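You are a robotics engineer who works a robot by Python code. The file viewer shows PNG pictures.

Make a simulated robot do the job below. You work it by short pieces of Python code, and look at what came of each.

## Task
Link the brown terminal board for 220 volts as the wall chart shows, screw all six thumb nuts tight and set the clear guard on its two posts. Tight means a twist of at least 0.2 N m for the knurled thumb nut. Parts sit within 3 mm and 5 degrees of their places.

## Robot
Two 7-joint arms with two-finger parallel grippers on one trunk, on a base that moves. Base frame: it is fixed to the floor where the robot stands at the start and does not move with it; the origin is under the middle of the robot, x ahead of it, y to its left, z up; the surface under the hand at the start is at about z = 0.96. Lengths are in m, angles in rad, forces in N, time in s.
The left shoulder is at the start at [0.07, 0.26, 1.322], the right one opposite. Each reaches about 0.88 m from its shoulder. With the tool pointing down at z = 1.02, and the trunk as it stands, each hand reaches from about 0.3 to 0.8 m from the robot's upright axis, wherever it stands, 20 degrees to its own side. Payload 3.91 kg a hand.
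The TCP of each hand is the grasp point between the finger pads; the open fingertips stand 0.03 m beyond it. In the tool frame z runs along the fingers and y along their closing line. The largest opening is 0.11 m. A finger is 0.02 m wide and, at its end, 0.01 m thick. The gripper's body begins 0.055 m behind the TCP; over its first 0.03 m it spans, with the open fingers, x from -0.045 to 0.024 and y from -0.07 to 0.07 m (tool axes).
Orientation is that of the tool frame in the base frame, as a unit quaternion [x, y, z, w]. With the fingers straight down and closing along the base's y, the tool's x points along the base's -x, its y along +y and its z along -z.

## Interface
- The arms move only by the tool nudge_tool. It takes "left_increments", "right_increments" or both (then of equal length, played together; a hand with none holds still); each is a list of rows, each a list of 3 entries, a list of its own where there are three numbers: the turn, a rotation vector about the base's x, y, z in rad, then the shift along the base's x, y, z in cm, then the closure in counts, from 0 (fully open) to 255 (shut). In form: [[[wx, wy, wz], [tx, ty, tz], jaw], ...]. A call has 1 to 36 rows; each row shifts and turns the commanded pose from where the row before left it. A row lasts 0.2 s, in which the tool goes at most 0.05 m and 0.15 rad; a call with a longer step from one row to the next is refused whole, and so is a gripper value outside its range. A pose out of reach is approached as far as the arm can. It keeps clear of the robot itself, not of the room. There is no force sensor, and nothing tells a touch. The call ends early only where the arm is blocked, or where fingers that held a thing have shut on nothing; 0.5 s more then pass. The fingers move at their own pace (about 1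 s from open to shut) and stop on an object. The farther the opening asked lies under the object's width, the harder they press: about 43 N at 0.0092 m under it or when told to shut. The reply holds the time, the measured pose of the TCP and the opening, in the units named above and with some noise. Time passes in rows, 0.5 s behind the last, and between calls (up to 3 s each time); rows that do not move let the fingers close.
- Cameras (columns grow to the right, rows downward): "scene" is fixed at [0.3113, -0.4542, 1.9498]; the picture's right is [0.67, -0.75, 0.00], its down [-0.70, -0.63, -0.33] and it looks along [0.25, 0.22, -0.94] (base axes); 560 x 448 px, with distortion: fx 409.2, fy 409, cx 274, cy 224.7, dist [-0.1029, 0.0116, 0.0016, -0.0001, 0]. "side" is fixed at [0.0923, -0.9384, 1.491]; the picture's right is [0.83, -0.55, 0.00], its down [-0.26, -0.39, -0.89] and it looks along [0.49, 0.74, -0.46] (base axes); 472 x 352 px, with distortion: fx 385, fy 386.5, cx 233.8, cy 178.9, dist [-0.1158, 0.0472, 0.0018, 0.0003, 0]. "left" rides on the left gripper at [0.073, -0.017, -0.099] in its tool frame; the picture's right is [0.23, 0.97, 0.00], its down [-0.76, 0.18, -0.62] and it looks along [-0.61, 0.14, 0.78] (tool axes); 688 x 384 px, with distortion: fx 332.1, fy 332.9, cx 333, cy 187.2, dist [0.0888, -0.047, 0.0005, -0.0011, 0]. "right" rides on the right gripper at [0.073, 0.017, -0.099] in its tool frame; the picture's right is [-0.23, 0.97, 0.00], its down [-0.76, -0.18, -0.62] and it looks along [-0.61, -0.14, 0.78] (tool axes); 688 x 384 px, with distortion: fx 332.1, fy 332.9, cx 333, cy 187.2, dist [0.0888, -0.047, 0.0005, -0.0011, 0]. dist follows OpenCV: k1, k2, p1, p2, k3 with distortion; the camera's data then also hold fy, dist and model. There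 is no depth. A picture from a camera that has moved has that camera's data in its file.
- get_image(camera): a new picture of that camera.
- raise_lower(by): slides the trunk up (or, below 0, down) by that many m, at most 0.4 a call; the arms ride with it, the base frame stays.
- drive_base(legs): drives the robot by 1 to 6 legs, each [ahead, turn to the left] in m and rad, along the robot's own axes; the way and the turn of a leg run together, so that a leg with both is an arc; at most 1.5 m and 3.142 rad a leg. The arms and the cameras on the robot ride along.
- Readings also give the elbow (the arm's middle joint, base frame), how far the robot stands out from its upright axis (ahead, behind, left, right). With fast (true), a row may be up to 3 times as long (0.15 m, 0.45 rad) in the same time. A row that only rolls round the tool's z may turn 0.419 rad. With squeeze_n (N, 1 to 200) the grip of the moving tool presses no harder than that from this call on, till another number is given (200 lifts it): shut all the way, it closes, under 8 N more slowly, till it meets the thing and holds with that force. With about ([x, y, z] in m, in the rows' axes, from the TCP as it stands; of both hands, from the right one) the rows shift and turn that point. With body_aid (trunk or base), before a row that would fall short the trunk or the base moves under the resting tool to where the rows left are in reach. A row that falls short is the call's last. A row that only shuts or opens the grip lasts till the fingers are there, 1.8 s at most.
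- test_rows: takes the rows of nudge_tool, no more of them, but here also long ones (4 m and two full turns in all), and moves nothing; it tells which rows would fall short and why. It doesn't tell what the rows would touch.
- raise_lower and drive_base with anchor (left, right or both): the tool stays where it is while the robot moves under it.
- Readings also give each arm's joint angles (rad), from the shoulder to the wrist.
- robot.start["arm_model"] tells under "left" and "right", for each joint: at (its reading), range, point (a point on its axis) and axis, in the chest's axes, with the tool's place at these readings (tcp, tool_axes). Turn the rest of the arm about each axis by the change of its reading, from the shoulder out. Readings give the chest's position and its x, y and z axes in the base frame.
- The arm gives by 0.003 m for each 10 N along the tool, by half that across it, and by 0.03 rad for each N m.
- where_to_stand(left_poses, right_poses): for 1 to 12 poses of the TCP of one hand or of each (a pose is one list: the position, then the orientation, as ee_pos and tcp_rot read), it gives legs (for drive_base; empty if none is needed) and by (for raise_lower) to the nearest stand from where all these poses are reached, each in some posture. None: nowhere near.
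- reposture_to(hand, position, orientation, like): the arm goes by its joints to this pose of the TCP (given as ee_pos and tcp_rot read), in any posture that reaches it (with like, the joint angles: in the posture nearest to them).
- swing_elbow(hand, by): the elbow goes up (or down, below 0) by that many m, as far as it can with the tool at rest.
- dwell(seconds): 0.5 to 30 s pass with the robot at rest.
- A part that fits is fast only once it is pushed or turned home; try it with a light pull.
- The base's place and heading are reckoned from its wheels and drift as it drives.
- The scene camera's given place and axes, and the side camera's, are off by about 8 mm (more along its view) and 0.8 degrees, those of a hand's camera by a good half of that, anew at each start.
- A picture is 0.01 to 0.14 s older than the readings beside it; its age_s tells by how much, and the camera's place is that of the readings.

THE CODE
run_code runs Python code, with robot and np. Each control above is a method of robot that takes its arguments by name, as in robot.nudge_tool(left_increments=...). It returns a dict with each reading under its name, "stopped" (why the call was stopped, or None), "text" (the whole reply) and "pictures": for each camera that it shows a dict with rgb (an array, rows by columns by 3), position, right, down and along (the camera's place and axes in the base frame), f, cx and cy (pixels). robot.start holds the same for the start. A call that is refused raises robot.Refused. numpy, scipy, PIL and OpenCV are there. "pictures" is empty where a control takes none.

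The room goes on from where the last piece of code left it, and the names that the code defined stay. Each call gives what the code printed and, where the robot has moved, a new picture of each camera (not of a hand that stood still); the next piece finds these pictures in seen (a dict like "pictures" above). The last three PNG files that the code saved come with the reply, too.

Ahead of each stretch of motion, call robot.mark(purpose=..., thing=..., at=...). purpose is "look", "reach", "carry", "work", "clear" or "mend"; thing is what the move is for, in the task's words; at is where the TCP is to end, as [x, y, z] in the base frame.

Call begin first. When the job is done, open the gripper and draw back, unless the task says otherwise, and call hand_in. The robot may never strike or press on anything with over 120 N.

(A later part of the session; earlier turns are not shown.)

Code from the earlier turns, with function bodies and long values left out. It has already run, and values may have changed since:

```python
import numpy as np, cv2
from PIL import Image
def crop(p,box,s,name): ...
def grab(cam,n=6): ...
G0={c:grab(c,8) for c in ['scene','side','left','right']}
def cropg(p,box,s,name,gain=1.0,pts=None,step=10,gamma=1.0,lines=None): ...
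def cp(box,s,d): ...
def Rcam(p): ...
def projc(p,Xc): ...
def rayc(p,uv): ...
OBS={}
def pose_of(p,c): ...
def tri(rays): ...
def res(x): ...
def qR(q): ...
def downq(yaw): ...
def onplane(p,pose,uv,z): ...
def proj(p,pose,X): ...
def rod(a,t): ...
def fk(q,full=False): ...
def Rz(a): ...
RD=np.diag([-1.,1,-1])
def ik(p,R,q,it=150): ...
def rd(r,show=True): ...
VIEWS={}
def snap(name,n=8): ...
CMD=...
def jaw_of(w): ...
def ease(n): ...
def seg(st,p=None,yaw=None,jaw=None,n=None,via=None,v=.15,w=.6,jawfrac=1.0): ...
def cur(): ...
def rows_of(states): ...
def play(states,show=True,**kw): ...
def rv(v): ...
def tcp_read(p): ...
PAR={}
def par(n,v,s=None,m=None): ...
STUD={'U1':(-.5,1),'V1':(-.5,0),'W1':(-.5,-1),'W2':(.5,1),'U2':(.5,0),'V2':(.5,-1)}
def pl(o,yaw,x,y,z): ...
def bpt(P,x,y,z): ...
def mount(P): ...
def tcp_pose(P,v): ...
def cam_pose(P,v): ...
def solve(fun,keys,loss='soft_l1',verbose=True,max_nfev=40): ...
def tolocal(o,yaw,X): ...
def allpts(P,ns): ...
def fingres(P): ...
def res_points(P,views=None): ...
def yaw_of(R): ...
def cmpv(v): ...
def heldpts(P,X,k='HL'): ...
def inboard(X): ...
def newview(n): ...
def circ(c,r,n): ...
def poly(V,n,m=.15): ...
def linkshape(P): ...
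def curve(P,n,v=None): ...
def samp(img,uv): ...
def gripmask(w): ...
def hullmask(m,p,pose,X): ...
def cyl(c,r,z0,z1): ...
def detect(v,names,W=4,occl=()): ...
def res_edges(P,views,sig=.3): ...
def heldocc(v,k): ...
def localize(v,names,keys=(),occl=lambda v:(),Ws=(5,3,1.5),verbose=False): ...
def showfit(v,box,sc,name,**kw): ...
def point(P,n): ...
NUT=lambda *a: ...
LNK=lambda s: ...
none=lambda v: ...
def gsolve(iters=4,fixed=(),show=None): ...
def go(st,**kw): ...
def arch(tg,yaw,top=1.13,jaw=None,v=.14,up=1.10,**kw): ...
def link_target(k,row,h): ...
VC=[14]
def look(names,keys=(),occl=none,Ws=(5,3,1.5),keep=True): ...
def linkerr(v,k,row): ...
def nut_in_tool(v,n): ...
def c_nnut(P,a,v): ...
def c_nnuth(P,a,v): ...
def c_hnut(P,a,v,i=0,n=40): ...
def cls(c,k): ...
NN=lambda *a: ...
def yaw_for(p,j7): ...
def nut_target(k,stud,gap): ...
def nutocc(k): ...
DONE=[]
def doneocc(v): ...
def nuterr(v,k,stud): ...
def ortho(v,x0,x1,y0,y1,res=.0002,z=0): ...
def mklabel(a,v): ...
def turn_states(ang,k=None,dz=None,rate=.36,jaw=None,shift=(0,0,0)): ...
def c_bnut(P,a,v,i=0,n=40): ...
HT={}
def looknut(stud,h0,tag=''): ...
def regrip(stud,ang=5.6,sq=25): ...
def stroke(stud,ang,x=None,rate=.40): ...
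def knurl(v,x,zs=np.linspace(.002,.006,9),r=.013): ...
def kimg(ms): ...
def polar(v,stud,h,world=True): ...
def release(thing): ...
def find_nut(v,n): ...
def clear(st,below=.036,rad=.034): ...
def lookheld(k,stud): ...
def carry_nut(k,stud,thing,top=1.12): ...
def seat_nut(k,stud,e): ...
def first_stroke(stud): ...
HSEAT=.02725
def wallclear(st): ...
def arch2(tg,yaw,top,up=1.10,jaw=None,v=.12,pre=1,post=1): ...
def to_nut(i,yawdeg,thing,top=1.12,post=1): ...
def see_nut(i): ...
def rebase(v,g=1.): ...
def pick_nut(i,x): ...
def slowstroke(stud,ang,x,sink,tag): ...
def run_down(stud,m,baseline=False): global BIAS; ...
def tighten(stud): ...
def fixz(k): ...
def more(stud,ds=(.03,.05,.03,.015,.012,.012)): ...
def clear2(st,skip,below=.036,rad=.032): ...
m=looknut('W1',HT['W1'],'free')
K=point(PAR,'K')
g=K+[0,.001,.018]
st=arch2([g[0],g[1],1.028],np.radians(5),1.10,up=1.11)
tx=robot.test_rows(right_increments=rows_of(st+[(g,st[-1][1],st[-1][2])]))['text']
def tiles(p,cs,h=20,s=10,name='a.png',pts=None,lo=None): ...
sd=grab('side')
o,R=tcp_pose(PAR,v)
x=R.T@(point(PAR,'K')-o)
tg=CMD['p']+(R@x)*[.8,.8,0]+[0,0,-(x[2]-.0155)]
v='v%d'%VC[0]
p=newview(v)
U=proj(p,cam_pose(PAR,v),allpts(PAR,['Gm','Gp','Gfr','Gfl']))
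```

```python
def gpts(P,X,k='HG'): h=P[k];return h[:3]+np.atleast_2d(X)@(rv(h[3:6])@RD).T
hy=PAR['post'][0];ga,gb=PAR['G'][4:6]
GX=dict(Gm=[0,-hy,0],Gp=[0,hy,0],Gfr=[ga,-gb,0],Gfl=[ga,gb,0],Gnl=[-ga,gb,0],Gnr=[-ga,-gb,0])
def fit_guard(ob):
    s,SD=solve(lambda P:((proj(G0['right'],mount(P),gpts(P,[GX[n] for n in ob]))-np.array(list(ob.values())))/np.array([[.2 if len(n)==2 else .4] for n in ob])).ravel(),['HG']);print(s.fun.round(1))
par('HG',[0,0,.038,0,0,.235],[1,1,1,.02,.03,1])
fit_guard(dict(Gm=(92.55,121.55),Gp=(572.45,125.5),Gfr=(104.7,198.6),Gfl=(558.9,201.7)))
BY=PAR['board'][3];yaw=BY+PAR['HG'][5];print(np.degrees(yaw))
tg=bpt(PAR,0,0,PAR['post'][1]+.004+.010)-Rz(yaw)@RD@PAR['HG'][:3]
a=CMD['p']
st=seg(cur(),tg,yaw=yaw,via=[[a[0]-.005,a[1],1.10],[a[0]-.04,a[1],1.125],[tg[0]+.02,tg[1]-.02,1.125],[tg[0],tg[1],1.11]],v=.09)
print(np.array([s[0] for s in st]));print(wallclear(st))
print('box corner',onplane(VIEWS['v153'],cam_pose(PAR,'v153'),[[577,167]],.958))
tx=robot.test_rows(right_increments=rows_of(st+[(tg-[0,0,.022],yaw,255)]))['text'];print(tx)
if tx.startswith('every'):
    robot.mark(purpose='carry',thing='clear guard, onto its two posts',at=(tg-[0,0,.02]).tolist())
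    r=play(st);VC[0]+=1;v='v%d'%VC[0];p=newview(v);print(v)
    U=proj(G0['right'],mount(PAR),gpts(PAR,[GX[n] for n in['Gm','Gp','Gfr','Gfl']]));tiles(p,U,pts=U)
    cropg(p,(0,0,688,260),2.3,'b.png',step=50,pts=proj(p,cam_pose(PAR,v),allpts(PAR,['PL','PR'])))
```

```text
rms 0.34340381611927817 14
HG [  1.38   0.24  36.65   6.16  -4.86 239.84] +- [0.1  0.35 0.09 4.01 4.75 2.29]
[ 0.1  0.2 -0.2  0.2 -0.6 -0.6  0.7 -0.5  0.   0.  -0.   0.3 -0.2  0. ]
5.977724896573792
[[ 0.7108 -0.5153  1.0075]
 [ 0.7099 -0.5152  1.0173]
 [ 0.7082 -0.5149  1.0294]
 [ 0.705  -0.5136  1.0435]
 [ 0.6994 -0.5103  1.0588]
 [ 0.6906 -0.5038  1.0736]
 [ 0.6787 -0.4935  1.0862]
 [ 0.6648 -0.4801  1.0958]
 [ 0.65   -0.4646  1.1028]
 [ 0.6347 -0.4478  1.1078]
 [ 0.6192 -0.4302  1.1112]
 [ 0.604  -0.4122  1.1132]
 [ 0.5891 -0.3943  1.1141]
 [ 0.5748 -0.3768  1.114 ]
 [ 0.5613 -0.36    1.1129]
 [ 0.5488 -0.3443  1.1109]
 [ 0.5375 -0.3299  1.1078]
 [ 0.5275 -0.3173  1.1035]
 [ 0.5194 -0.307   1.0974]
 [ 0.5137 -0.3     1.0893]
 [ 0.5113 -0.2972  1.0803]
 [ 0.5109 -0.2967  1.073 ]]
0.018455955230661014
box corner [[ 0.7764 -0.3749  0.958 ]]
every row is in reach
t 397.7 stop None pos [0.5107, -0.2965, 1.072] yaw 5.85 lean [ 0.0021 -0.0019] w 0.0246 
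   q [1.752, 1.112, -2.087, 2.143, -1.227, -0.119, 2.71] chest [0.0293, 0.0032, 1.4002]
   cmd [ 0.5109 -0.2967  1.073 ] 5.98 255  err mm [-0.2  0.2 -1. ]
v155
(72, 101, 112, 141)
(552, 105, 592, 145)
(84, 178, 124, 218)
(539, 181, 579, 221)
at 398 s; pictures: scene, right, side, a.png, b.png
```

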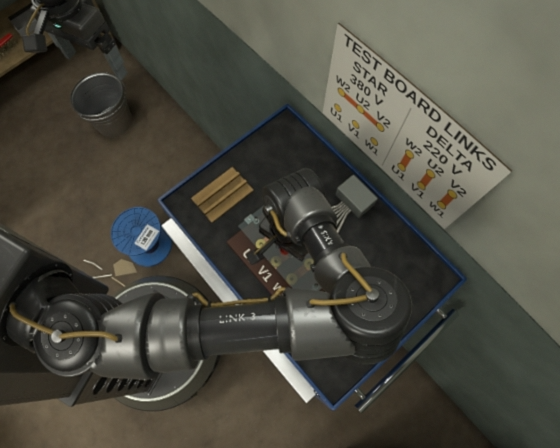

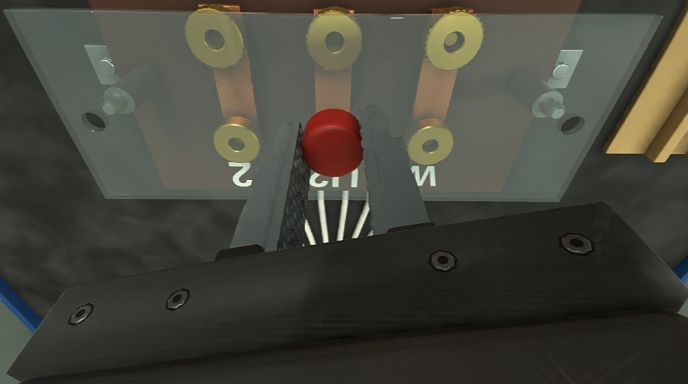

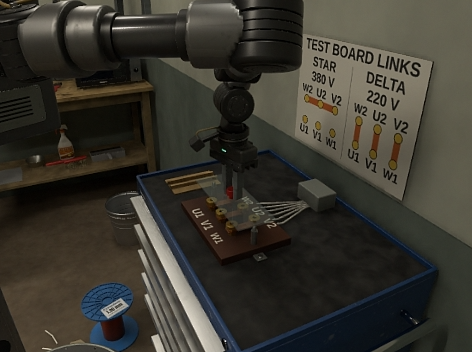

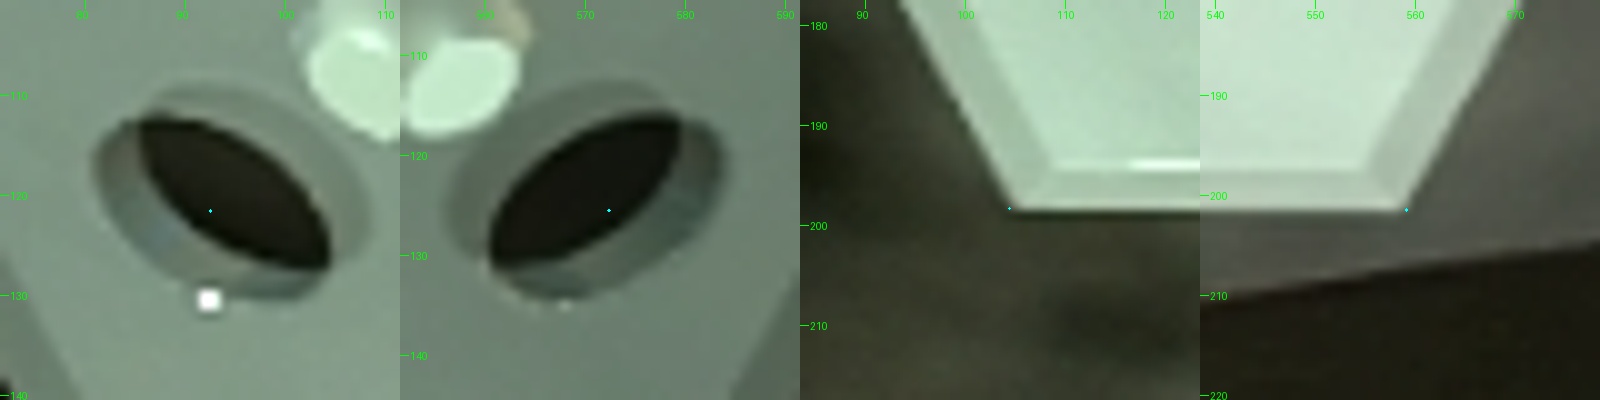

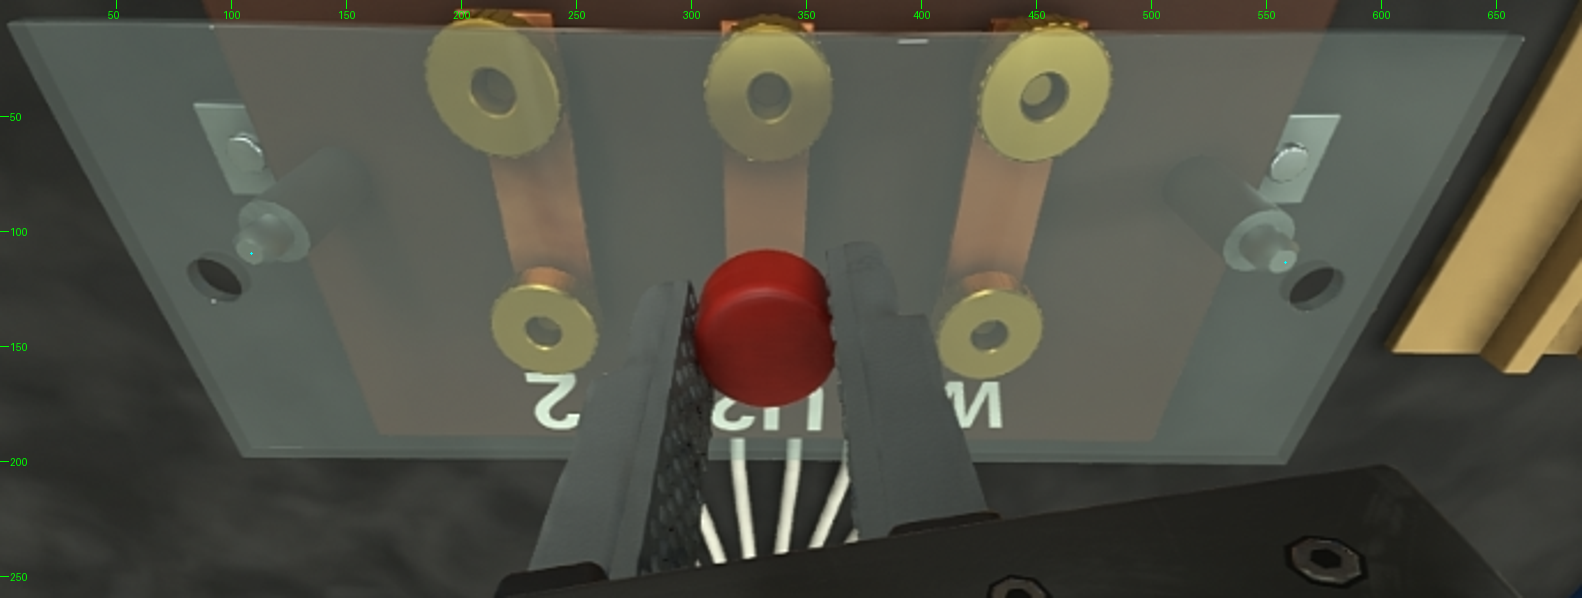

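```python
_cls2=cls
def guard_loc(v):
    global cls
    p=VIEWS[v];raw=p['rgbf'];p['rgbf']=raw*2.5;cls=lambda c,k:np.ones(c.shape[:-1],bool);par('hs',HSEAT)
    try: localize(v,['pin:PL','pin:PR','sh:PL','sh:PR','lbl:V2','lbl:W2']+['bnut:hs@'+a for a in STUD if a!='U2'],Ws=(3.5,2,1.2))
    finally: cls=_cls2;p['rgbf']=raw
    o,R=tcp_pose(PAR,v);E=inboard(o+gpts(PAR,[GX['Gp'],GX['Gm']])@R.T)-inboard(allpts(PAR,['PL','PR']));cmpv(v);print('hole top - pin top mm\n',(E*1e3).round(2));return E
E=guard_loc(v);showfit(v,(60,0,620,220),2.8,'a.png')
```

```text
v155 n 272 med 0.20956721310458312 {'c_v155': [-0.04, 0.08, 0.56, 0.19, 0.35, 0.35]}
v155 r1 [-0.2  0.2 -1. ] r2 [-0.3 -0.4 -1.9] fit [-0.1  0.3 -1.1] dyaw mrad -1.2 lean [ 1.8 -1.6]
hole top - pin top mm
 [[-0.06  0.29 12.44]
 [-0.32  0.29 13.33]]
at 398 s; pictures: a.png
```

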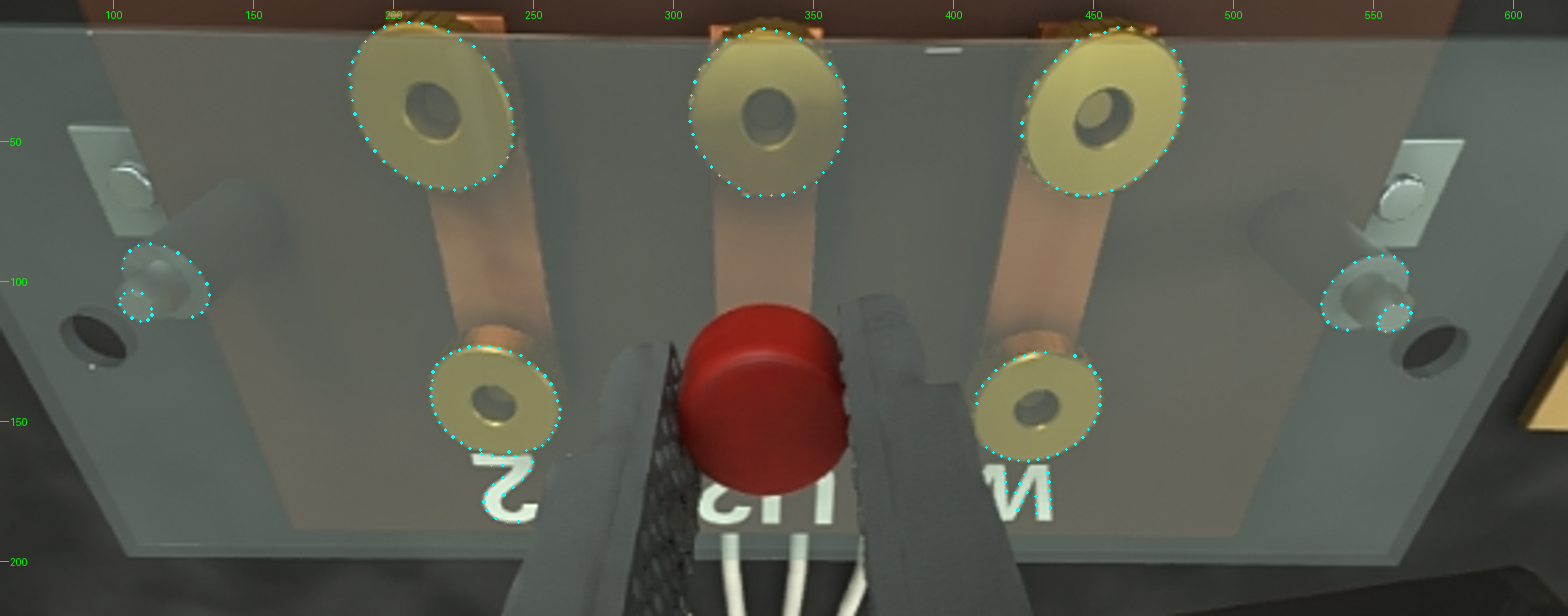

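```python
tg=CMD['p']+[0,0,-.0208]
r=go(seg(cur(),tg,n=7));VC[0]+=1;v='v%d'%VC[0];p=newview(v)
E=guard_loc(v);tiles(p,U,pts=U);showfit(v,(60,0,620,220),2.8,'b.png')
```

```text
t 399.2 stop None pos [0.511, -0.296, 1.0531] yaw 5.73 lean [ 0.0001 -0.002 ] w 0.0246 
   q [1.698, 1.1, -2.093, 2.115, -1.185, -0.157, 2.69] chest [0.0291, 0.0032, 1.4003]
   cmd [ 0.5109 -0.2967  1.0522] 5.98 255  err mm [0.1 0.7 0.9]
v156 n 257 med 0.2289879456122044 {'c_v156': [0.76, 0.01, 0.31, 0.56, -0.63, 0.21]}
v156 r1 [0.1 0.7 0.9] r2 [-0.7  2.1 -0.1] fit [0.3 0.8 0.6] dyaw mrad -2.7 lean [-0.3 -2.4]
hole top - pin top mm
 [[ 0.47  0.92 -6.52]
 [-0.12  0.92 -5.84]]
(72, 101, 112, 141)
(552, 105, 592, 145)
(84, 178, 124, 218)
(539, 181, 579, 221)
at 399 s; pictures: scene, right, side, a.png, b.png
```

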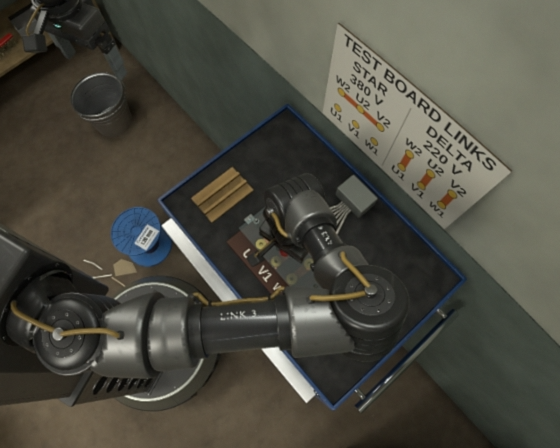

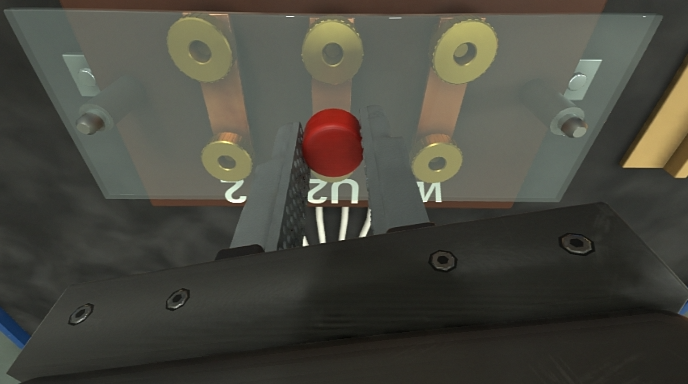

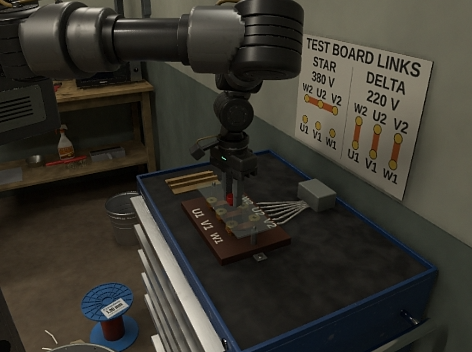

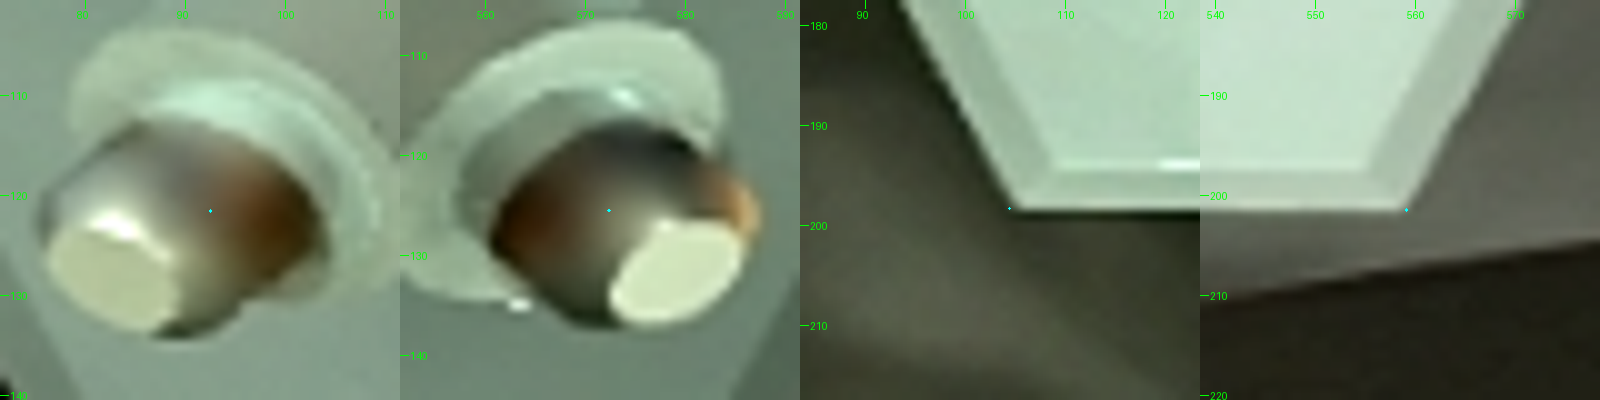

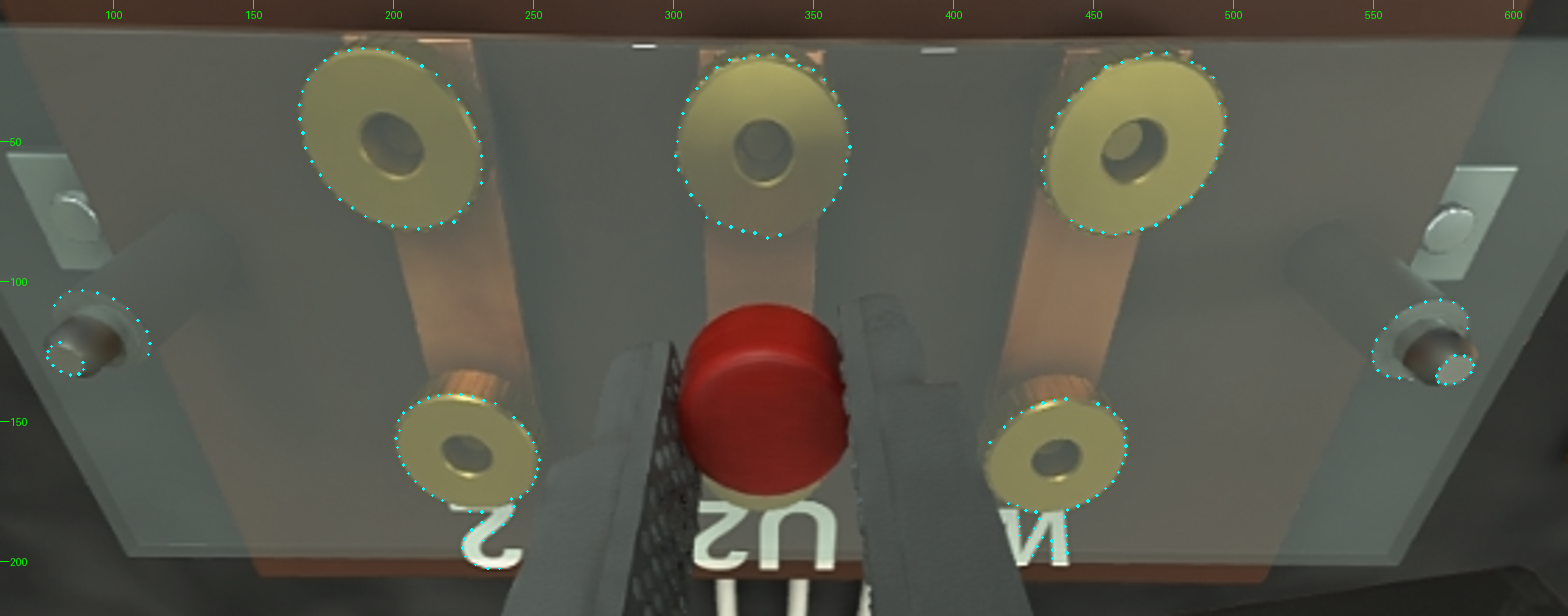

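```python
tg=CMD['p']+[0,-.0005,-.002]
robot.mark(purpose='work',thing='press the clear guard home on its posts',at=tg.tolist())
r=go(seg(cur(),tg,n=2));VC[0]+=1;v='v%d'%VC[0];p=newview(v);E=guard_loc(v)
robot.mark(purpose='clear',thing='clear guard',at=(tg+[0,0,.002]).tolist())
r=play([(tg+[0,0,.002],CMD['yaw'],255),(tg+[0,0,.002],CMD['yaw'],jaw_of(.045))])
VC[0]+=1;v='v%d'%VC[0];p=newview(v);E=guard_loc(v);tiles(p,U,pts=U)
cropg(p,(0,0,688,240),2.3,'b.png',step=50)
```

```text
t 400.0 stop None pos [0.5109, -0.296, 1.0531] yaw 5.73 lean [ 0.0001 -0.002 ] w 0.0246 
   q [1.695, 1.101, -2.091, 2.11, -1.185, -0.155, 2.684] chest [0.0277, 0.0039, 1.4012]
   cmd [ 0.5109 -0.2972  1.0502] 5.98 255  err mm [0.  1.2 2.9]
v157 n 258 med 0.21514293396524617 {'c_v157': [0.33, -0.19, 0.85, 0.52, -0.58, 0.25]}
v157 r1 [0.  1.2 2.9] r2 [-0.8  2.6  1.9] fit [0.1 1.3 2.6] dyaw mrad -2.0 lean [-0.7 -1.9]
hole top - pin top mm
 [[ 0.24  0.93 -6.56]
 [-0.2   0.93 -5.8 ]]
t 400.8 stop None pos [0.5118, -0.2967, 1.0506] yaw 5.84 lean [ 0.0001 -0.002 ] w 0.0447 
   q [1.691, 1.1, -2.093, 2.11, -1.182, -0.161, 2.684] chest [0.0281, 0.0039, 1.3996]
   cmd [ 0.5109 -0.2972  1.0522] 5.98 150.6818181818182  err mm [ 0.9  0.5 -1.6]
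v158 n 196 med 0.23611048860162293 {'c_v158': [0.16, 0.04, 0.55, 0.44, 0.67, 0.09]}
v158 r1 [ 0.9  0.5 -1.6] r2 [-0.8  0.5 -2.1] fit [ 0.5  1.2 -1.8] dyaw mrad -1.8 lean [ 0.6 -2.7]
hole top - pin top mm
 [[ 0.54  0.87 -8.89]
 [ 0.14  0.87 -8.26]]
(72, 101, 112, 141)
(552, 105, 592, 145)
(84, 178, 124, 218)
(539, 181, 579, 221)
at 401 s; pictures: scene, right, side, a.png, b.png
```

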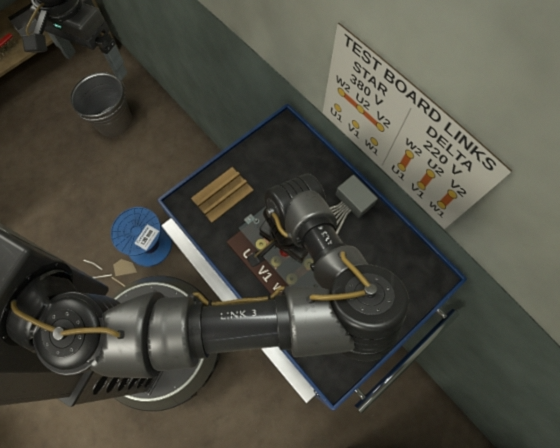

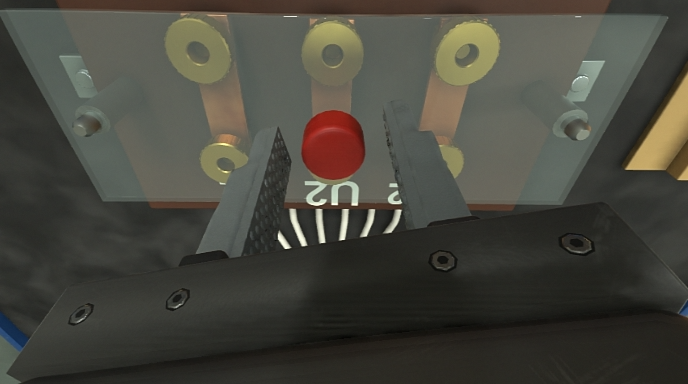

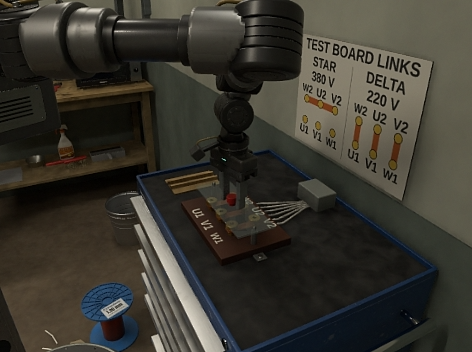

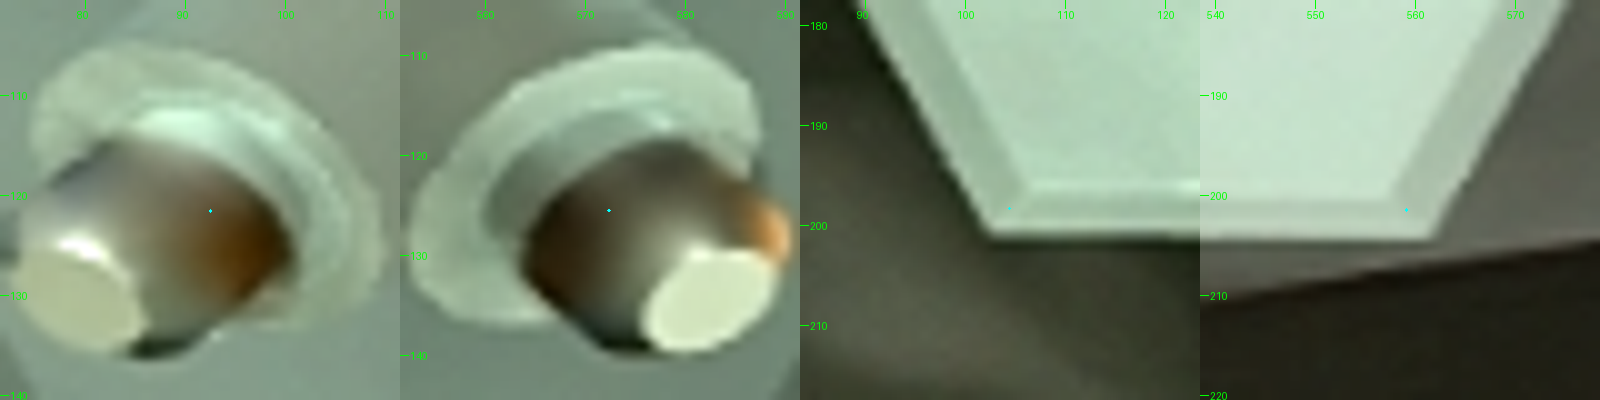

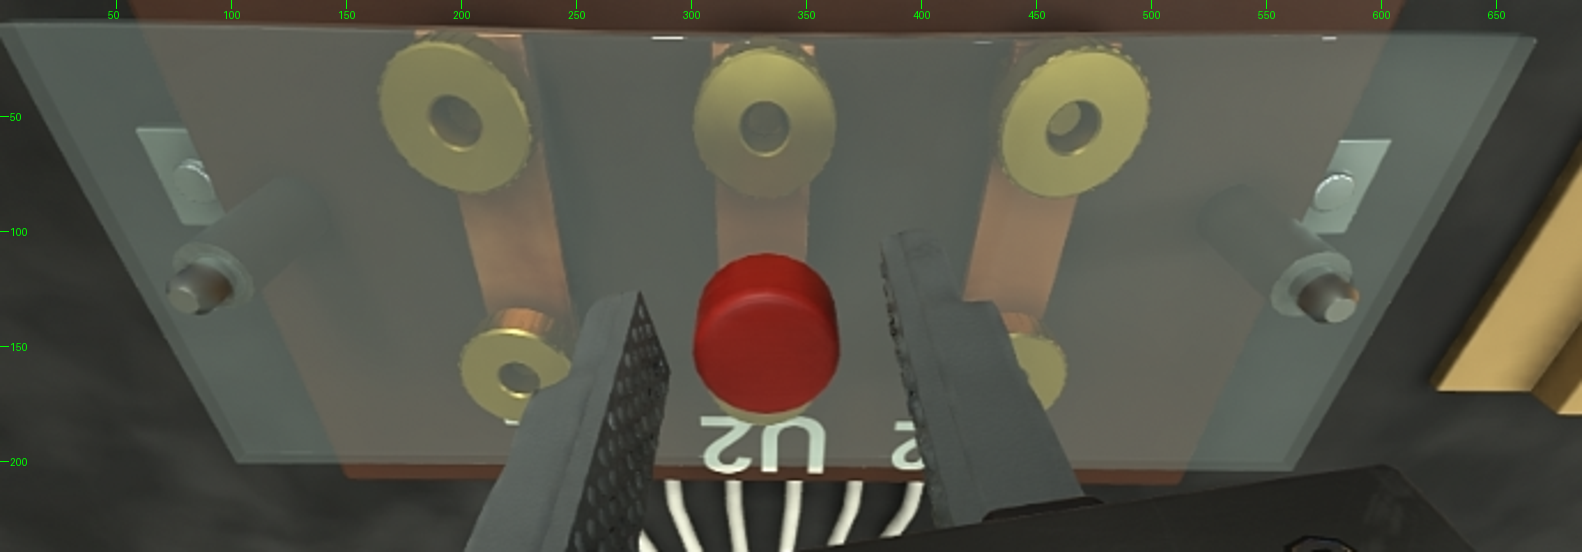

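```python
a=CMD['p'];tg=np.array([.47,-.20,1.19])
st=seg(cur(),tg,yaw=np.radians(32),jaw=0,via=[[a[0],a[1],1.14],[a[0],a[1]+.01,1.17]],v=.12)
robot.mark(purpose='clear',thing='clear guard',at=tg.tolist())
r=go(st);VC[0]+=1;v='v%d'%VC[0];p=newview(v)
zt=PAR['post'][2]+.0039
C=np.array([bpt(PAR,i*ga,j*gb,zt) for i,j in[(1,1),(1,-1),(-1,-1),(-1,1)]])
sd=grab('side');cropg(sd,(170,165,310,275),10,'a.png',gain=1.9,pts=proj(sd,cam_pose(PAR,'side'),C))
cropg(p,(40,0,440,220),3.5,'b.png',step=50,pts=proj(p,cam_pose(PAR,v),C))
```

```text
t 403.0 stop None pos [0.4688, -0.1953, 1.192] yaw 31.94 lean [0.0014 0.0025] w 0.1097 
   q [2.07, 0.838, -2.033, 2.429, -1.274, 0.155, 2.805] chest [0.0293, 0.0054, 1.4022]
   cmd [ 0.47 -0.2   1.19] 32.00 0.0  err mm [-1.2  4.7  2. ]
at 403 s; pictures: scene, right, side, a.png, b.png
```

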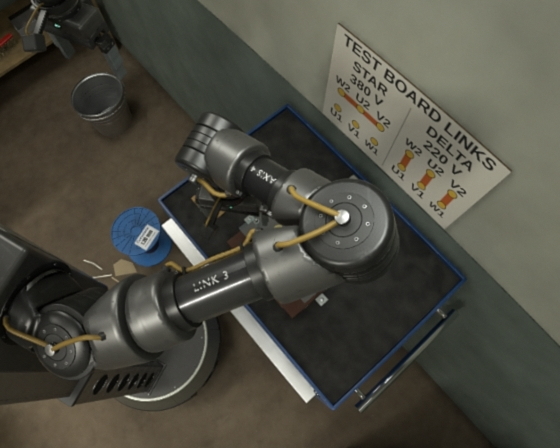

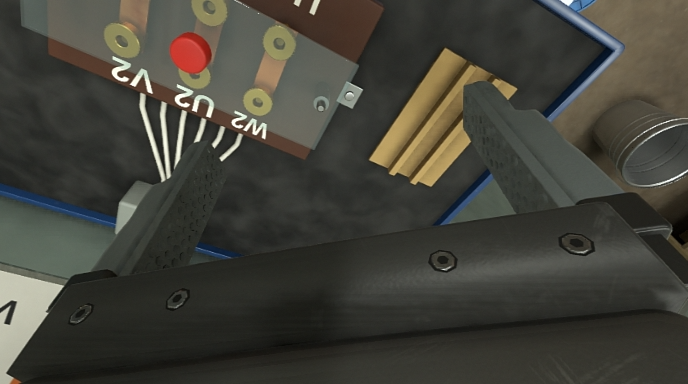

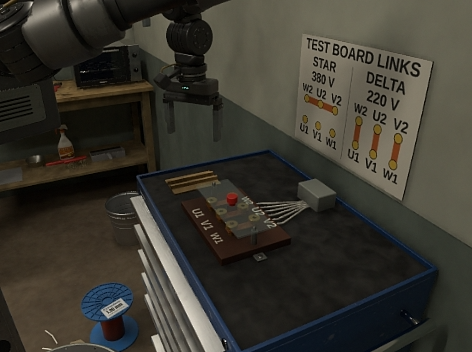

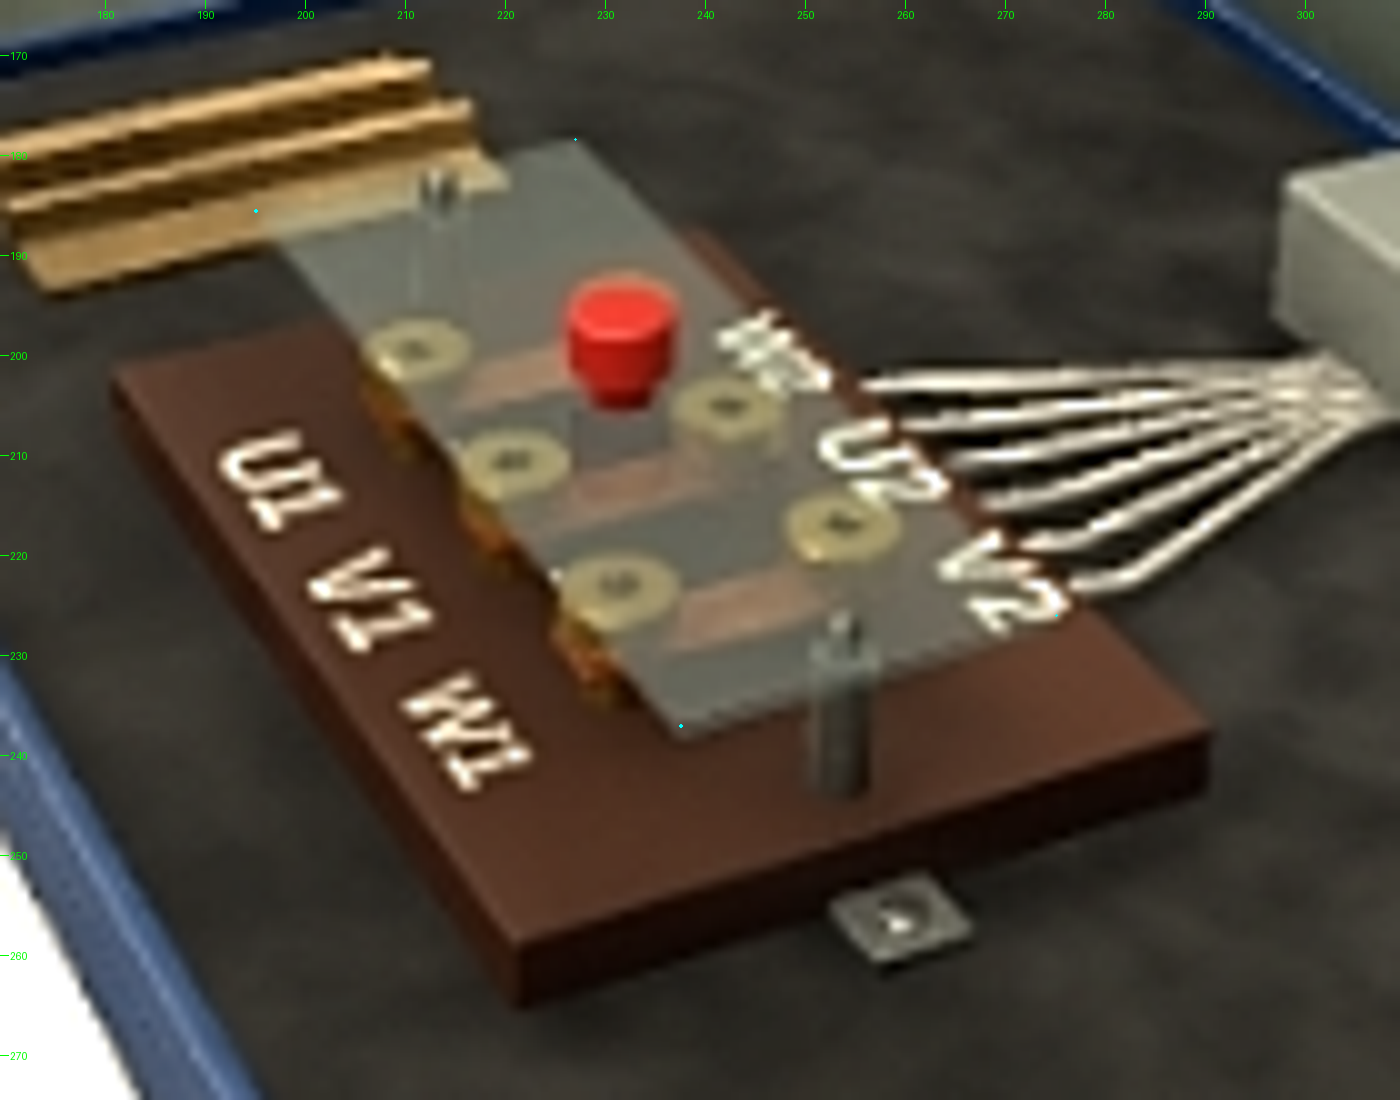

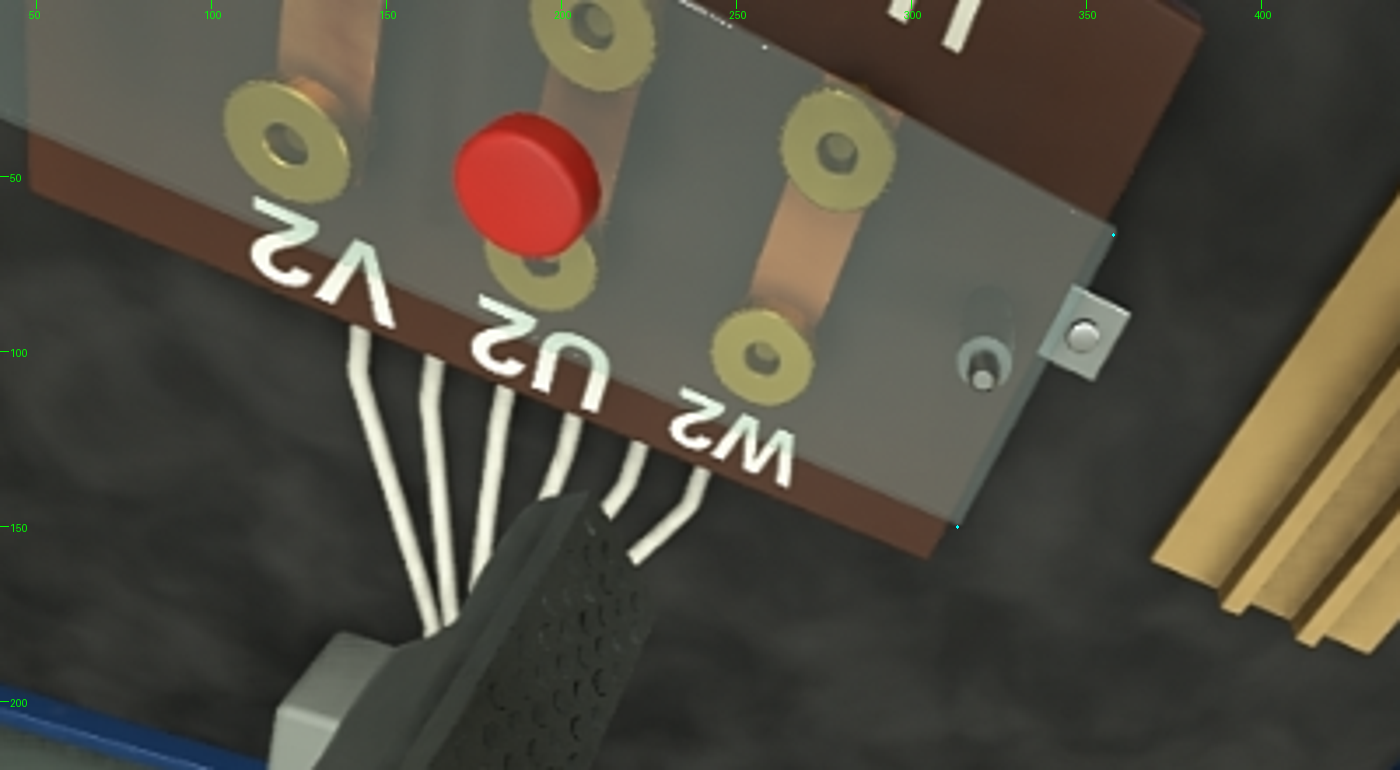

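Request:
hand_in()

```text
Handed in.
```

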